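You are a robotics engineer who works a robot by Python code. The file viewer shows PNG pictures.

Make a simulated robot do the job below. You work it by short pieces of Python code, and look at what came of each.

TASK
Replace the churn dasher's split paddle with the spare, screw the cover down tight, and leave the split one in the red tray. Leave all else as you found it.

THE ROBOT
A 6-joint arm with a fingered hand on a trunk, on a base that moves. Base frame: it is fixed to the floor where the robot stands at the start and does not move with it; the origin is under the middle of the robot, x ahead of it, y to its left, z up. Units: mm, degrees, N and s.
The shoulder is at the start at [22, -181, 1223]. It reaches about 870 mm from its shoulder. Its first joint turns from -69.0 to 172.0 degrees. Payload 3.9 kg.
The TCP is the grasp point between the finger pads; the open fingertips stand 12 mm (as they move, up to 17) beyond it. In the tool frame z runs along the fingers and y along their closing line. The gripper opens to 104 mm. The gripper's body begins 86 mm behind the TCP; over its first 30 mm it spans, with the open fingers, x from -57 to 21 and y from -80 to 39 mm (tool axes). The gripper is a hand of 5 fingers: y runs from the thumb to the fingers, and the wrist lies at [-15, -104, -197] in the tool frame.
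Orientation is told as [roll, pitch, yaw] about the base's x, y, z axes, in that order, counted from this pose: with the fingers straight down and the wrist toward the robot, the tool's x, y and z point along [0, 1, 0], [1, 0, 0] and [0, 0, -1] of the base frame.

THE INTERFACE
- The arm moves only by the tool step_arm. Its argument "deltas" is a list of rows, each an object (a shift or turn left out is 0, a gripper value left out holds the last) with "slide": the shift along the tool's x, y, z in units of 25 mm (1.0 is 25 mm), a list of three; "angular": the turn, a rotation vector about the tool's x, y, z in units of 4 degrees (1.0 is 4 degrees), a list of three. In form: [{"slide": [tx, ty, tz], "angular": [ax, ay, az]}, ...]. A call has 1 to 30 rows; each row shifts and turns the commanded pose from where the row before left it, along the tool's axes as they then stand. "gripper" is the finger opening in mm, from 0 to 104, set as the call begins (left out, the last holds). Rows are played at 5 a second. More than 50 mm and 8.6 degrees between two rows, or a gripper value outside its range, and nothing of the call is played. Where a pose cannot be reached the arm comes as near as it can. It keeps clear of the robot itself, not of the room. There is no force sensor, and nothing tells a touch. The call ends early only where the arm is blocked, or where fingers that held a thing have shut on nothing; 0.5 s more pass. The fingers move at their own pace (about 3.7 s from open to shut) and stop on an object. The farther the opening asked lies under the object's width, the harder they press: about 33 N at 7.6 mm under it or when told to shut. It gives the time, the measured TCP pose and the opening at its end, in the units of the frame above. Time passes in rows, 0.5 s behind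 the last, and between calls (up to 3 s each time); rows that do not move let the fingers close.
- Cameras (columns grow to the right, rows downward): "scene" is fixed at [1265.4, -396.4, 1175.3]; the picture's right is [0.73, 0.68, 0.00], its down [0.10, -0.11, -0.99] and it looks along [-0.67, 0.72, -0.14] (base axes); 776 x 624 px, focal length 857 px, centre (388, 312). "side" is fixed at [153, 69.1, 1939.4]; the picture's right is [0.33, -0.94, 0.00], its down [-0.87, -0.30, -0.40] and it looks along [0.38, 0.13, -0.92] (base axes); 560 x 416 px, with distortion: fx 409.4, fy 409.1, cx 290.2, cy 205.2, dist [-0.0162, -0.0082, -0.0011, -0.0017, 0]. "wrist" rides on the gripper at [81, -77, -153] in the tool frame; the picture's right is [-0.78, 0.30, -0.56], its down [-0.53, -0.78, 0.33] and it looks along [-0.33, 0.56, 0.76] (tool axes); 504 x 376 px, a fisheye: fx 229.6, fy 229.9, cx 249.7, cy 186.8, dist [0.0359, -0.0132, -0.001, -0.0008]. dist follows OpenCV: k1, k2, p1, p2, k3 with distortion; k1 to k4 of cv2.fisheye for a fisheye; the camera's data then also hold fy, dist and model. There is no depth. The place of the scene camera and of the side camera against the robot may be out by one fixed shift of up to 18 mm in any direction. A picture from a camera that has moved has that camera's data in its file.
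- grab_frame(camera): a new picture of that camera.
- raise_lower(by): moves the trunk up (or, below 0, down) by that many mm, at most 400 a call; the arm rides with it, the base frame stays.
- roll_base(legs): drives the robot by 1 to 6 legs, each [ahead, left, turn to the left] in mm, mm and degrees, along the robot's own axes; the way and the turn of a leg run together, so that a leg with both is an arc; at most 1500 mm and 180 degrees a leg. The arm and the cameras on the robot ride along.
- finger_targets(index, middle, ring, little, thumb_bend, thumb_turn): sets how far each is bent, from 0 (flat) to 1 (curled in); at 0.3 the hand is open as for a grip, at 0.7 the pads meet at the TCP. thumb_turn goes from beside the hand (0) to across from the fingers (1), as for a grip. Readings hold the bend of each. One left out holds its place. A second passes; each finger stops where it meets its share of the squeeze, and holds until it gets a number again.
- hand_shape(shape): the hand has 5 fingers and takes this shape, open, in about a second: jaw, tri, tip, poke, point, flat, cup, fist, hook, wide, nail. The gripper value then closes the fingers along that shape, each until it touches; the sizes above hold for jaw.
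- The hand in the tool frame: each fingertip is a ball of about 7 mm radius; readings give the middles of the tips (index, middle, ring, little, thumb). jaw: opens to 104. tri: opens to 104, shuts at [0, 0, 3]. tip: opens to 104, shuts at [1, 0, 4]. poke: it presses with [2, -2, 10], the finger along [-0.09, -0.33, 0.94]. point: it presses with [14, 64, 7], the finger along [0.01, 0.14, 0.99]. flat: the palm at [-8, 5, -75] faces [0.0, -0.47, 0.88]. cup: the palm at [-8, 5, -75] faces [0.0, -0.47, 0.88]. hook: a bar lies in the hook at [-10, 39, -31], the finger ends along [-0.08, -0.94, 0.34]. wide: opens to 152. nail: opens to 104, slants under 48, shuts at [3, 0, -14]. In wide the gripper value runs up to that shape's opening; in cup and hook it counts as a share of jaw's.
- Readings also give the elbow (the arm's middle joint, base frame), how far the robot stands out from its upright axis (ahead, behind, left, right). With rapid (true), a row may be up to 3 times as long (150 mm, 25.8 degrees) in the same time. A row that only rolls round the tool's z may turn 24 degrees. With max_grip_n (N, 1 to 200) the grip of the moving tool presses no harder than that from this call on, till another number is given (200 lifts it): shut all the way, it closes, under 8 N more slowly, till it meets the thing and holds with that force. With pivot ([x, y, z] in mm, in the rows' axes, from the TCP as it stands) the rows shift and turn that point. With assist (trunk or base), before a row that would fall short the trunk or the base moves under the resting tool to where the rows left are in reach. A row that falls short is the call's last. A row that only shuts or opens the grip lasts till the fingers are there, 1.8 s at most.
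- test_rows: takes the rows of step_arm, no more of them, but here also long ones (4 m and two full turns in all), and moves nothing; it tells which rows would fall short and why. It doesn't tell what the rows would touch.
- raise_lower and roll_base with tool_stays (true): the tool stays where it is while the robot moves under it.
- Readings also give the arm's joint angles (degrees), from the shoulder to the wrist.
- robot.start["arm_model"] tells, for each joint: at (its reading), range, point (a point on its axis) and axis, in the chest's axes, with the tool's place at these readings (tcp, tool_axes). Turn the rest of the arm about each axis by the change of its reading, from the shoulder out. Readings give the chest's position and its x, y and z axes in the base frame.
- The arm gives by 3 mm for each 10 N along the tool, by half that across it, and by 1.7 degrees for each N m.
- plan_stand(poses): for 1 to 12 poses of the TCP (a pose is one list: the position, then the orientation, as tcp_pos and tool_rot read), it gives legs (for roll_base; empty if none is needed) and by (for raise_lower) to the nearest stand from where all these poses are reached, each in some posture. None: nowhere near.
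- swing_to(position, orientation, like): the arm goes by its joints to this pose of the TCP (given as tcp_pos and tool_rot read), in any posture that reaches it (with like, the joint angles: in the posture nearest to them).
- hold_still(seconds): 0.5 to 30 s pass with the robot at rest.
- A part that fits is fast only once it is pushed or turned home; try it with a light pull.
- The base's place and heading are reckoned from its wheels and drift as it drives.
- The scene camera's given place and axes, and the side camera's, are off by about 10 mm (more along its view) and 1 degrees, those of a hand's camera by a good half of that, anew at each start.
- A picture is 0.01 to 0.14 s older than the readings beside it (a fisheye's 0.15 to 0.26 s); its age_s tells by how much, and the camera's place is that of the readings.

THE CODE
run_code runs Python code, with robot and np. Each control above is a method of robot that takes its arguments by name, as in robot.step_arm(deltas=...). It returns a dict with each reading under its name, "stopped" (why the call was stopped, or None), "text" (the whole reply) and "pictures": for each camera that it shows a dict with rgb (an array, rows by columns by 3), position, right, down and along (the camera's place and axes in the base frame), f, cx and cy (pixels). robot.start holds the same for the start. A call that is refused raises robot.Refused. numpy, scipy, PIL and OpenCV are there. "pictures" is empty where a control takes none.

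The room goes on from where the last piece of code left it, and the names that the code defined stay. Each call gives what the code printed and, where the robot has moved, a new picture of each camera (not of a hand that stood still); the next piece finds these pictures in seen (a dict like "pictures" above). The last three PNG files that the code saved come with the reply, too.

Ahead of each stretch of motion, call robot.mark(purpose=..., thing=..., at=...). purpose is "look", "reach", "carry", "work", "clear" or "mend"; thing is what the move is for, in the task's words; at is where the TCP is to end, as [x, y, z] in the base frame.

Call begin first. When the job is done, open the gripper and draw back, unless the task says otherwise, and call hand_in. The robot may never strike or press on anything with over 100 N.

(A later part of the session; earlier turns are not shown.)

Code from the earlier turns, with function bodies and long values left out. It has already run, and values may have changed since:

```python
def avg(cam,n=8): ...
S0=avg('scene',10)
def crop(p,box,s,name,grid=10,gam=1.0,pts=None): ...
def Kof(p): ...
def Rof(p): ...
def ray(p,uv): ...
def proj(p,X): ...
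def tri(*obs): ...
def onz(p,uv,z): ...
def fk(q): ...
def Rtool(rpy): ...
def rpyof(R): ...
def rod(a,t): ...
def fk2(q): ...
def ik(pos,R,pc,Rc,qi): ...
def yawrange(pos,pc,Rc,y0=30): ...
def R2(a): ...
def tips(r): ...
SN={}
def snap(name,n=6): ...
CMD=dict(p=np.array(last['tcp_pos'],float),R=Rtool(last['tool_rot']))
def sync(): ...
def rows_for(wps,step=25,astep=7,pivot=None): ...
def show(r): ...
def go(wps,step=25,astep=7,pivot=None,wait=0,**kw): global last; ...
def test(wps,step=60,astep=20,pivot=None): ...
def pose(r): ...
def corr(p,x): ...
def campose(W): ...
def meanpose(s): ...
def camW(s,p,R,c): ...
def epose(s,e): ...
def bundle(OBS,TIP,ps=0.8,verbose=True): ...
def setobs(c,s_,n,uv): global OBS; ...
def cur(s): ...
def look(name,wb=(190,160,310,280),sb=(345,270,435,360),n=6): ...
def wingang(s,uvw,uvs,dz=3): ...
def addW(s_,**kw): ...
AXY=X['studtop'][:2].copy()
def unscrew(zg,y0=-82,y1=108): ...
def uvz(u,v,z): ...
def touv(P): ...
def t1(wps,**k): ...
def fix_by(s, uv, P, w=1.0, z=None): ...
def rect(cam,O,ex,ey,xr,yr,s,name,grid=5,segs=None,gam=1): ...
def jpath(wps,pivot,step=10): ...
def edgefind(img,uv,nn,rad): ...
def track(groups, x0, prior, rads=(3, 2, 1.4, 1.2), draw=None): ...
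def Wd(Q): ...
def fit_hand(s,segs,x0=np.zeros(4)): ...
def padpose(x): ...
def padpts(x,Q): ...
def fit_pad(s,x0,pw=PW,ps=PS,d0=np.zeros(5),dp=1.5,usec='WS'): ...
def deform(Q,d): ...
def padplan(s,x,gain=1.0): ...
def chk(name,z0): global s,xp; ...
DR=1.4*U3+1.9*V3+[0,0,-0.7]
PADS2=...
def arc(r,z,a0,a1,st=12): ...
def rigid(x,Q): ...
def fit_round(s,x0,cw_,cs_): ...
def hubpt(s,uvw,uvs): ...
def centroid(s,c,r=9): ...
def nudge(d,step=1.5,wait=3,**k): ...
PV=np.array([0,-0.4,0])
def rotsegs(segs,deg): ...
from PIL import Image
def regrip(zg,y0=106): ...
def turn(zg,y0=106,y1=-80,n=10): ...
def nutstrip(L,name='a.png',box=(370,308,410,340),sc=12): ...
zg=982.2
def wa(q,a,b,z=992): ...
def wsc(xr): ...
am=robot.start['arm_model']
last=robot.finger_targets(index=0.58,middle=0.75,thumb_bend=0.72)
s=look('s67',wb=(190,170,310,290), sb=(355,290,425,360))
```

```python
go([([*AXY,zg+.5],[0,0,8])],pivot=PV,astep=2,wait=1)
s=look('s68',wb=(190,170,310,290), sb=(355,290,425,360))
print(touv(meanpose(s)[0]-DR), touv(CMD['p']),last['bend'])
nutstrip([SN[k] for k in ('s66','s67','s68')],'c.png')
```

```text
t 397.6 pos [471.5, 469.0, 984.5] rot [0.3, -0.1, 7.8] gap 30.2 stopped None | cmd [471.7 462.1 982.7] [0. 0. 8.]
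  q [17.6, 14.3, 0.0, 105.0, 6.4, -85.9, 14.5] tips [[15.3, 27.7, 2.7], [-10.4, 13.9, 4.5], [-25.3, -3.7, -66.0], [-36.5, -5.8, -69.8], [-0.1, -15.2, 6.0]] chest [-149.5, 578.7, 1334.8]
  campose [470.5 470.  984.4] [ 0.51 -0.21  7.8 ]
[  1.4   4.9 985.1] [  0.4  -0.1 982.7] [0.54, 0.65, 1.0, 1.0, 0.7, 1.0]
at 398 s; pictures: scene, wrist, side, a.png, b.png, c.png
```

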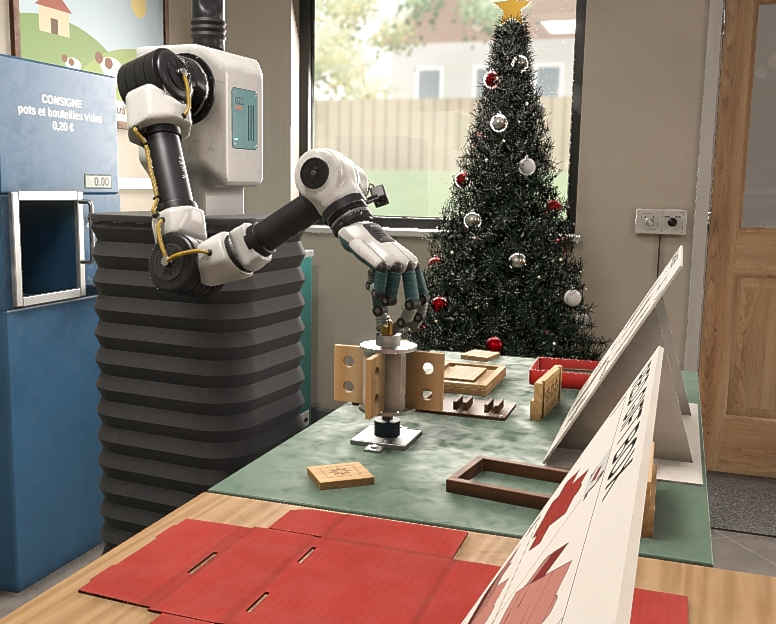

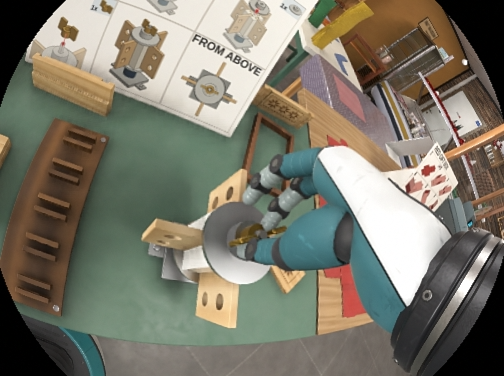

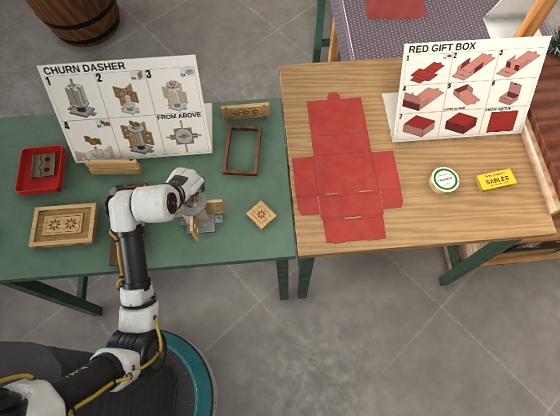

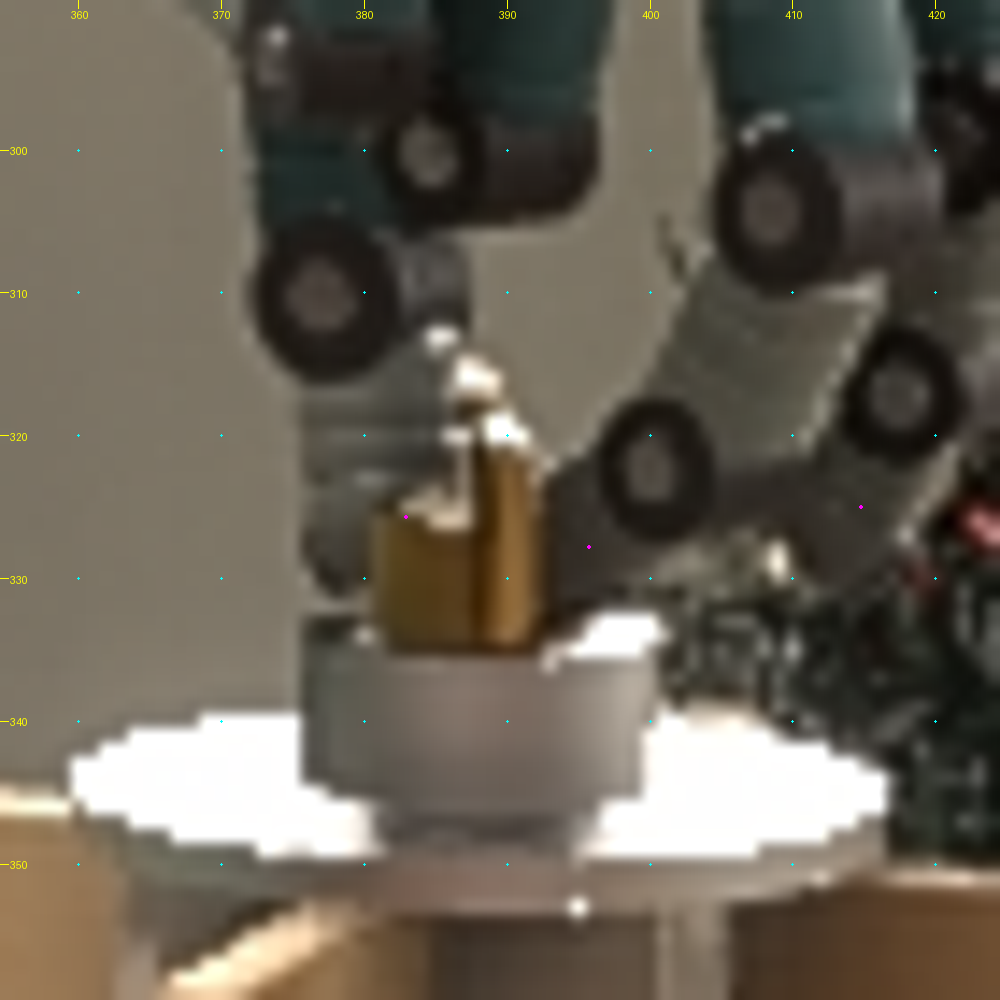

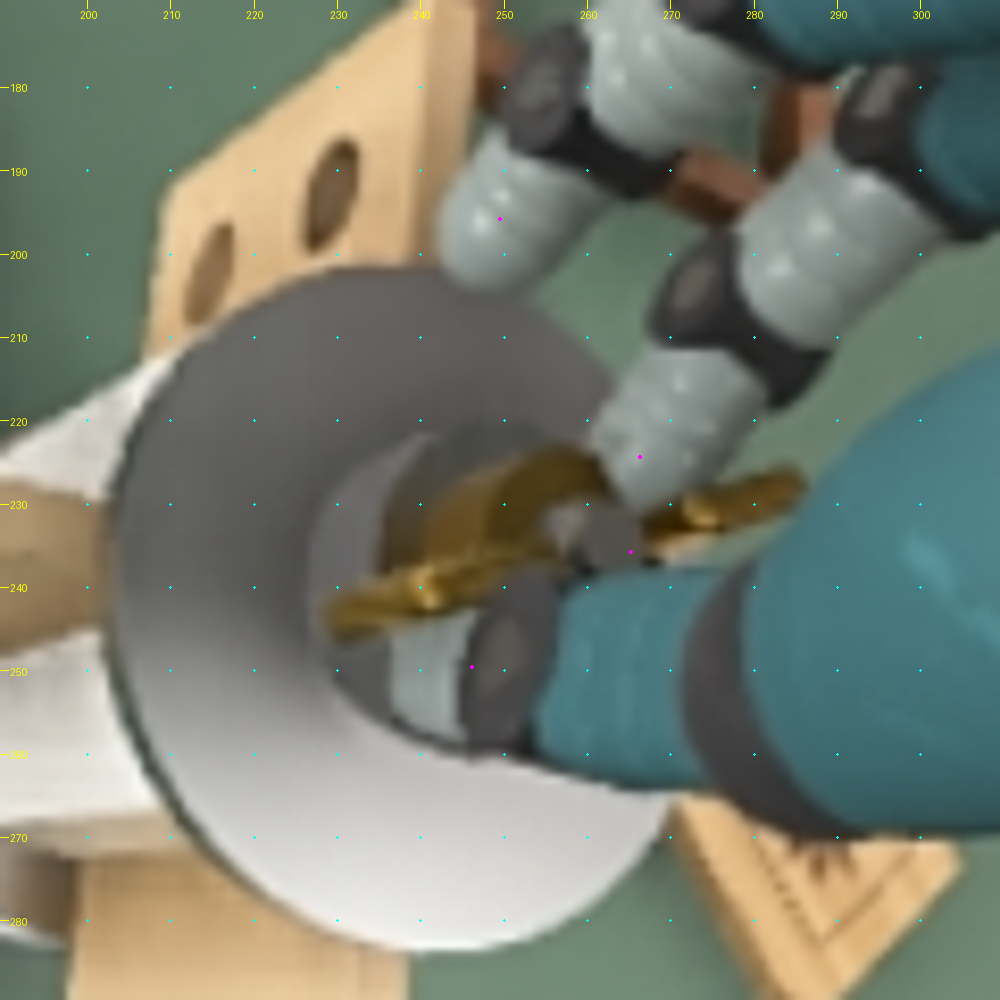

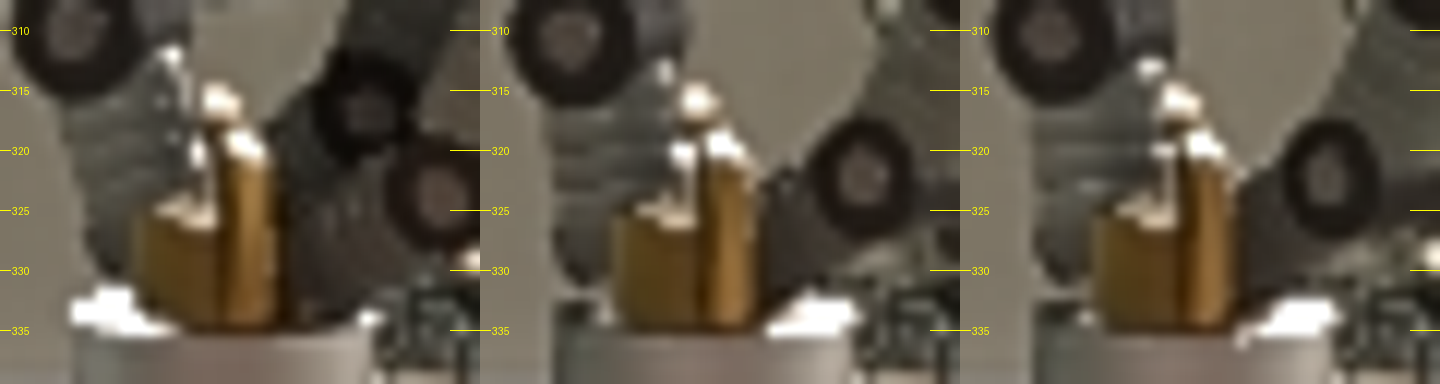

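```python
end=uvz(-90,-40,1110)
robot.mark(purpose='clear',thing='wing nut',at=end)
go([],gripper=80,wait=6)
print(last['bend'])
if not last['stopped'] and last['finger_gap']>55:
    w=[(uvz(0,0,1030),[0,0,10],16),(uvz(-20,-10,1075),[0,0,14]),(end,[0,0,20])]
    test(w)
    go(w,step=25,wait=1)
s=snap('s69',8)
crop(s['S'],(320,300,460,460),6,'a.png',grid=0)
crop(S0,(320,300,460,460),6,'b.png',grid=0)
crop(s['W'],(110,150,290,320),5.5,'c.png',grid=0)
```

```text
t 400.7 pos [471.4, 463.1, 982.4] rot [-0.1, -0.1, 7.4] gap 81.6 stopped None | cmd [471.7 462.1 982.7] [0. 0. 8.]
  q [17.4, 14.2, 0.0, 104.6, 5.5, -85.8, 14.5] tips [[8.9, 46.7, 3.8], [-9.3, 47.1, 4.4], [-25.4, -7.1, -54.1], [-36.6, -8.3, -61.9], [0.6, -49.1, 2.9]] chest [-147.1, 577.2, 1334.1]
[0.39, 0.39, 0.95, 0.96, 0.39, 0.98]
6 every row is in reach
fingertips at the last pose, as now bent (base frame): [[447.0, 415.0, 1105.0], [453.0, 398.0, 1105.0], [408.0, 365.0, 1164.0], [411.0, 354.0, 1171.0], [360.0, 375.0, 1106.0]]
t 403.8 pos [406.8, 390.9, 1108.9] rot [0.0, 0.0, 19.3] gap 81.6 stopped None | cmd [ 406.9  387.6 1110. ] [ 0.  0. 20.]
  q [-3.4, 76.5, 0.0, 130.7, 52.2, -68.5, 44.0] tips [[8.3, 46.5, 3.9], [-9.3, 47.1, 4.4], [-25.4, -7.1, -54.1], [-36.6, -8.3, -61.9], [0.6, -49.1, 2.9]] chest [-147.1, 574.2, 1333.5]
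at 404 s; pictures: scene, wrist, side, a.png, b.png, c.png
```

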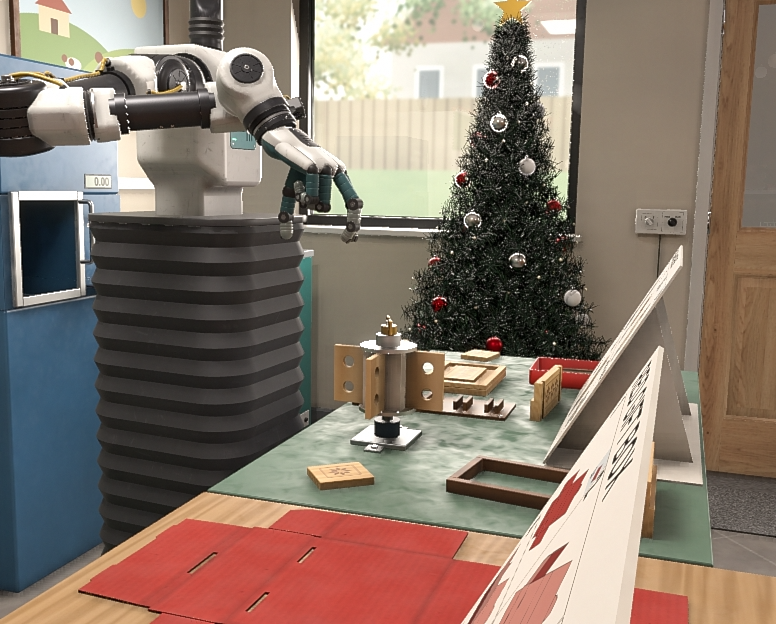

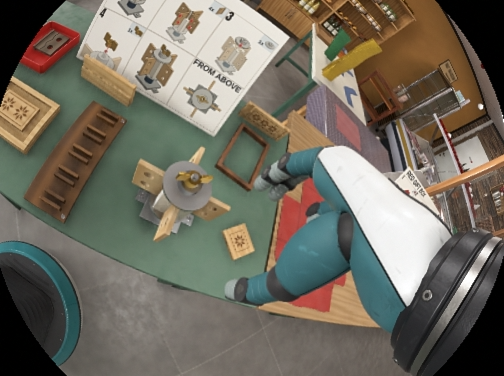

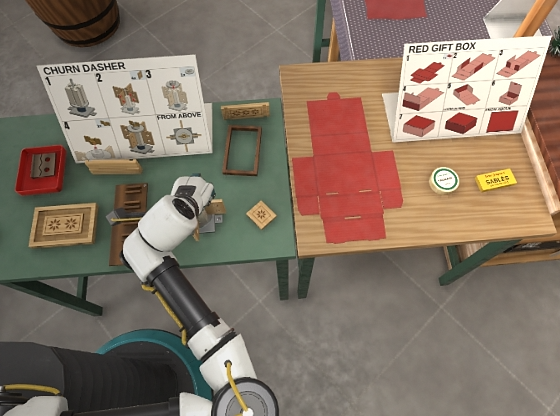

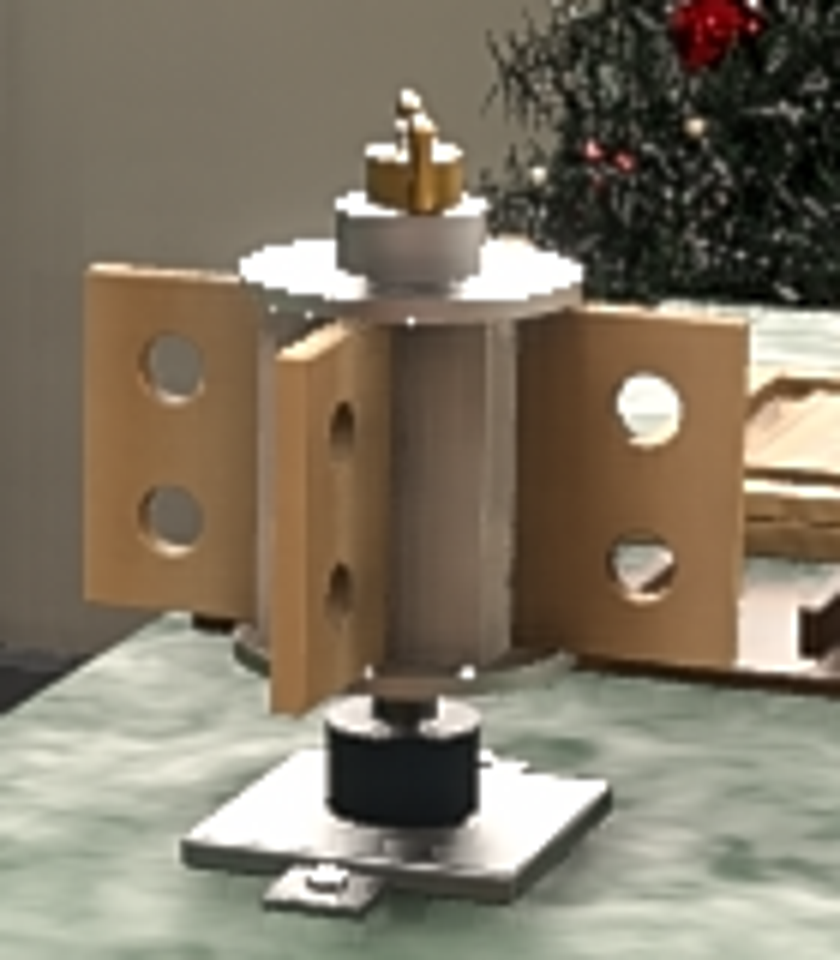

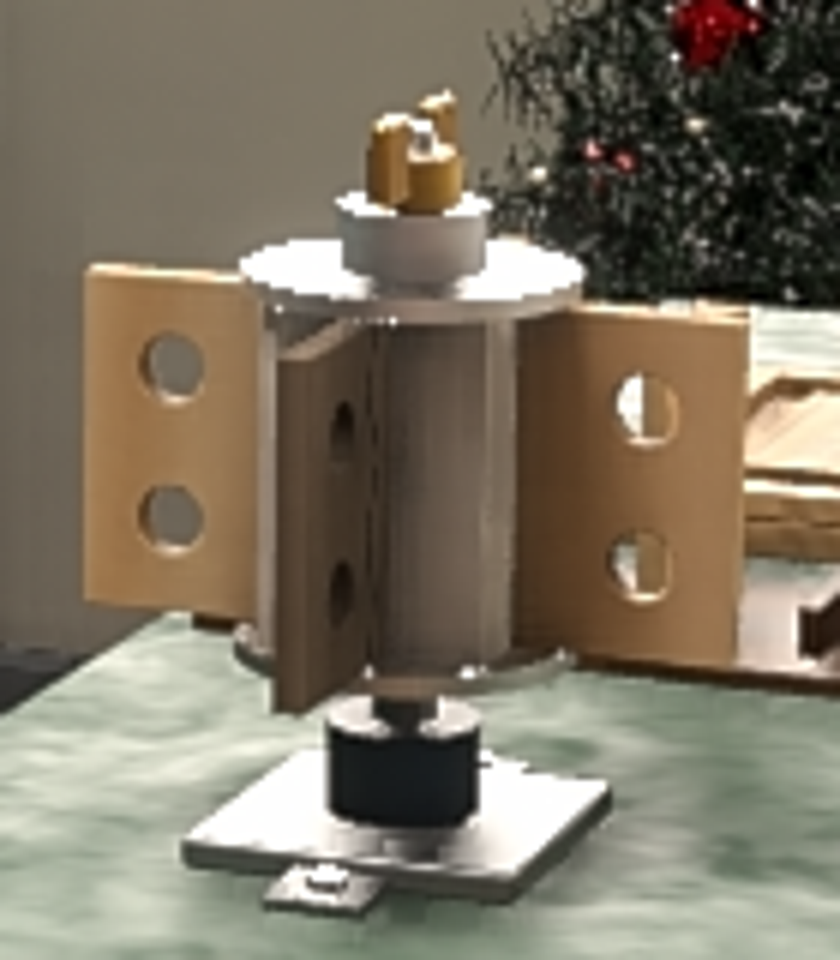

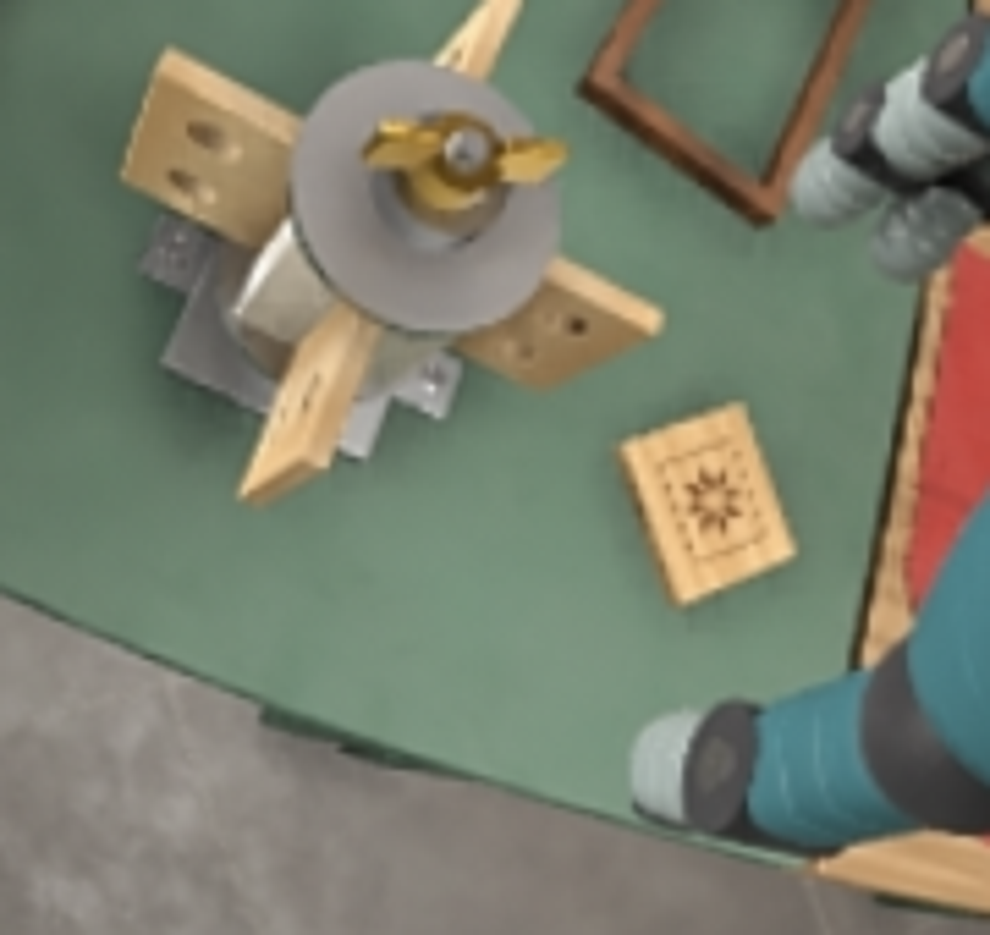

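```python
P0=robot.start['pictures']
def u8(a): return np.clip(a,0,255).astype(np.uint8)
Image.fromarray(np.vstack([u8(P0['side']['rgb'])[30:290],u8(s['D']['rgb'])[30:290]])).resize((1400,1300),Image.BICUBIC).save('a.png')
Image.fromarray(np.vstack([u8(P0['scene']['rgb'])[230:624],u8(s['S']['rgb'])[230:624]])).resize((1164,1182),Image.BICUBIC).save('b.png')
crop(s['D'],(5,135,85,205),10,'c.png',grid=0)
```

```text
at 404 s; pictures: a.png, b.png, c.png
```

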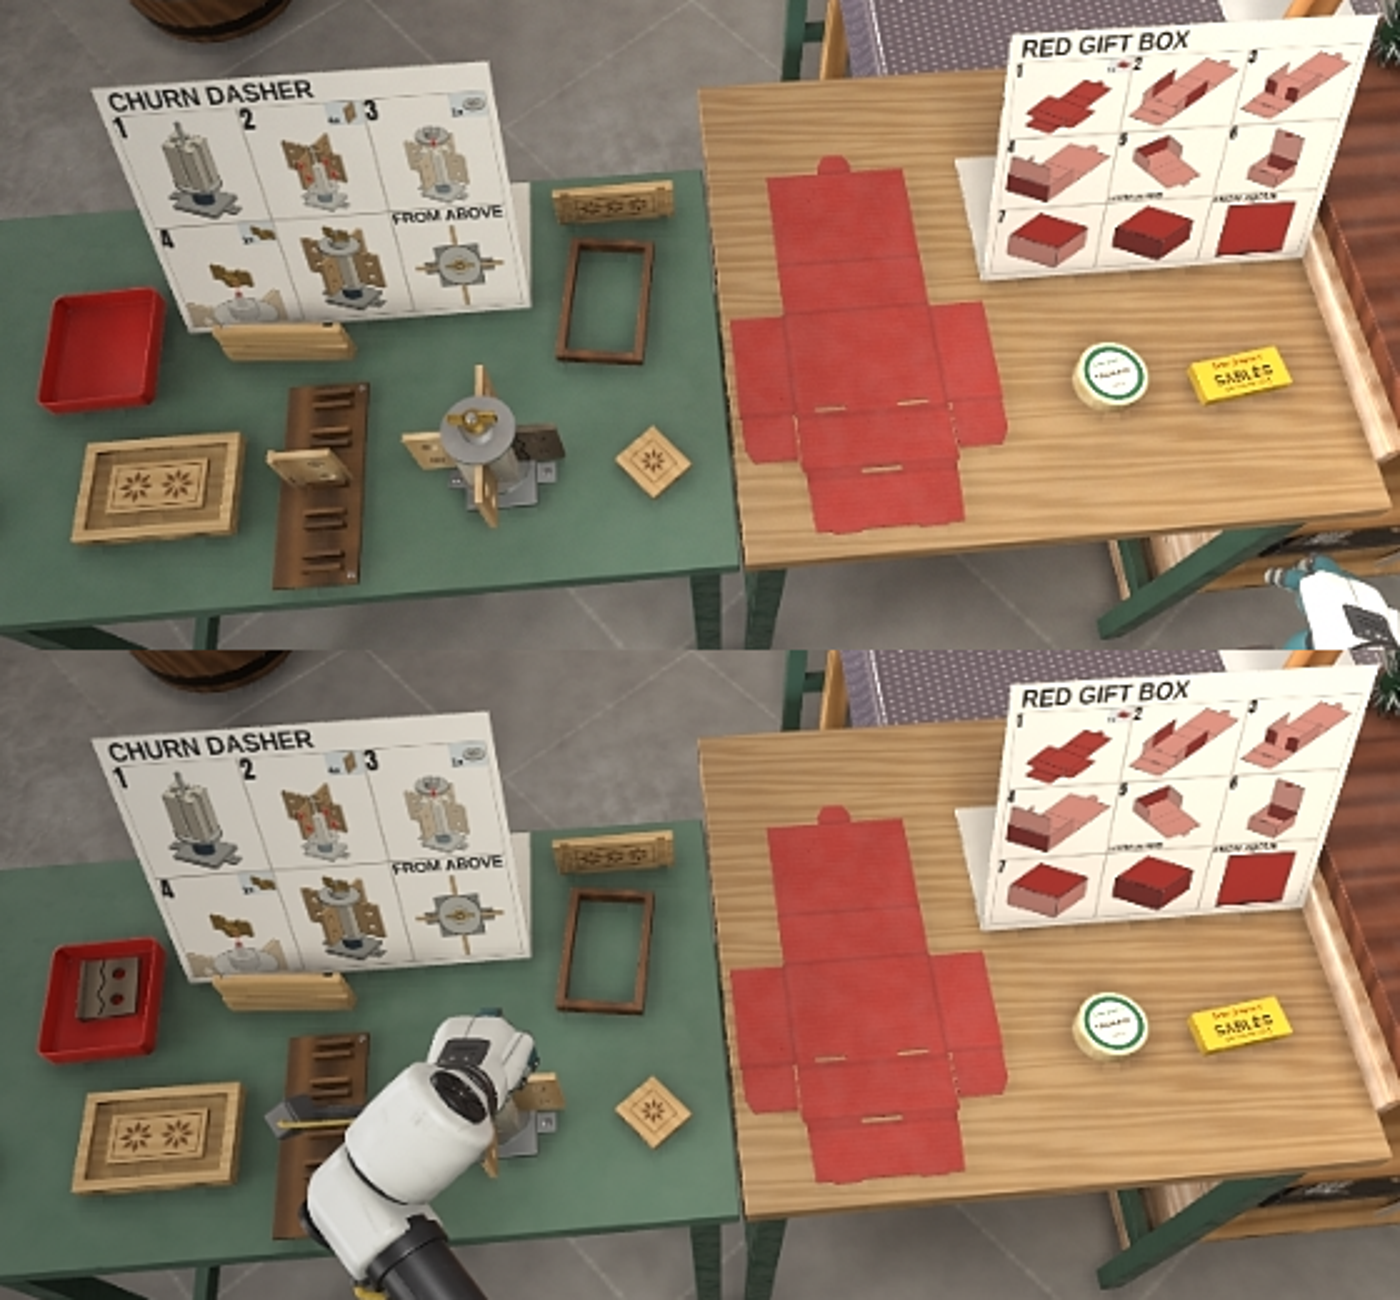

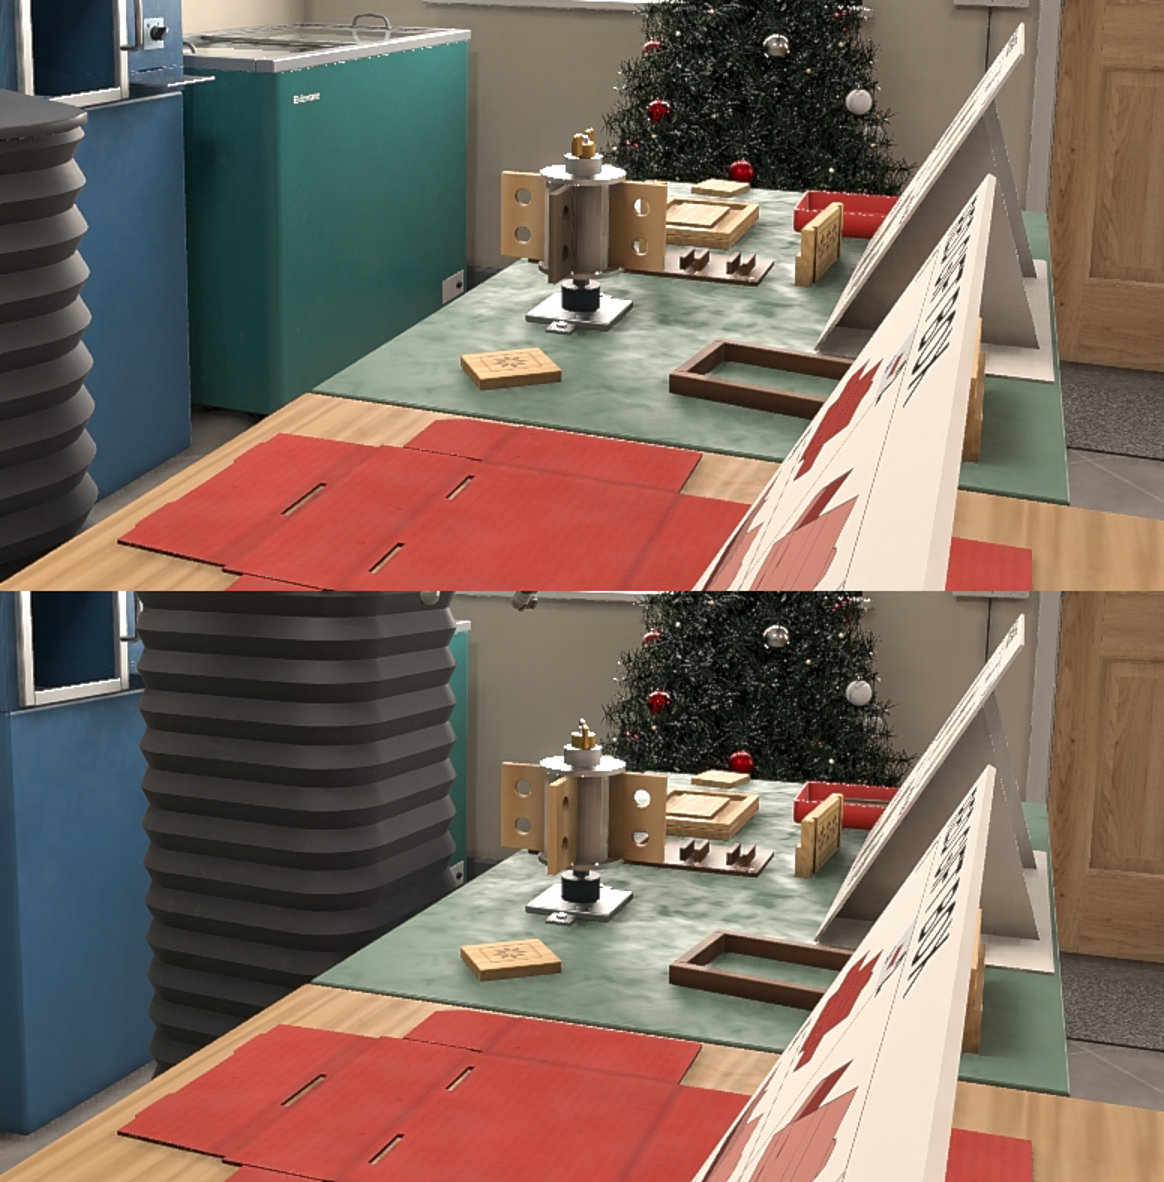

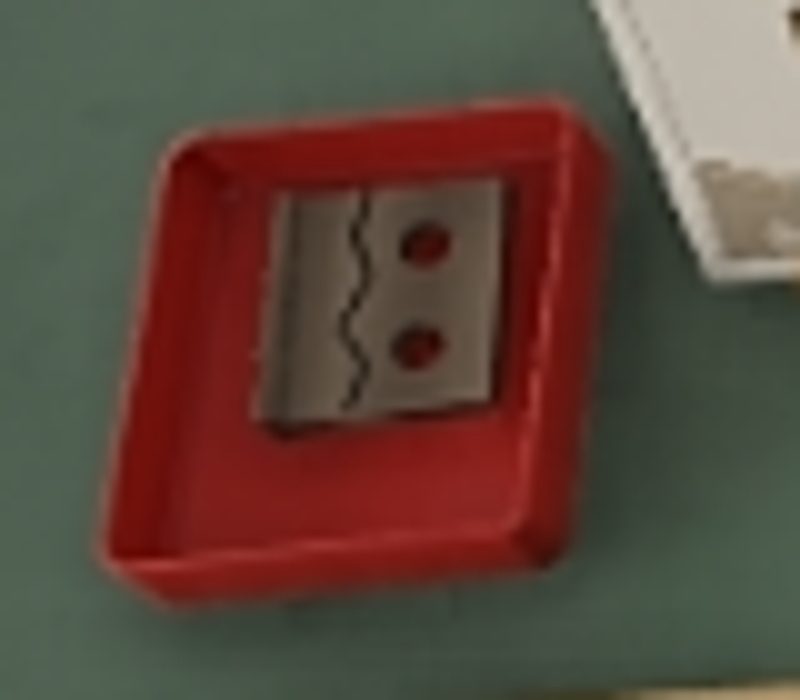

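Request:
hand_in()

```text
Handed in.
```

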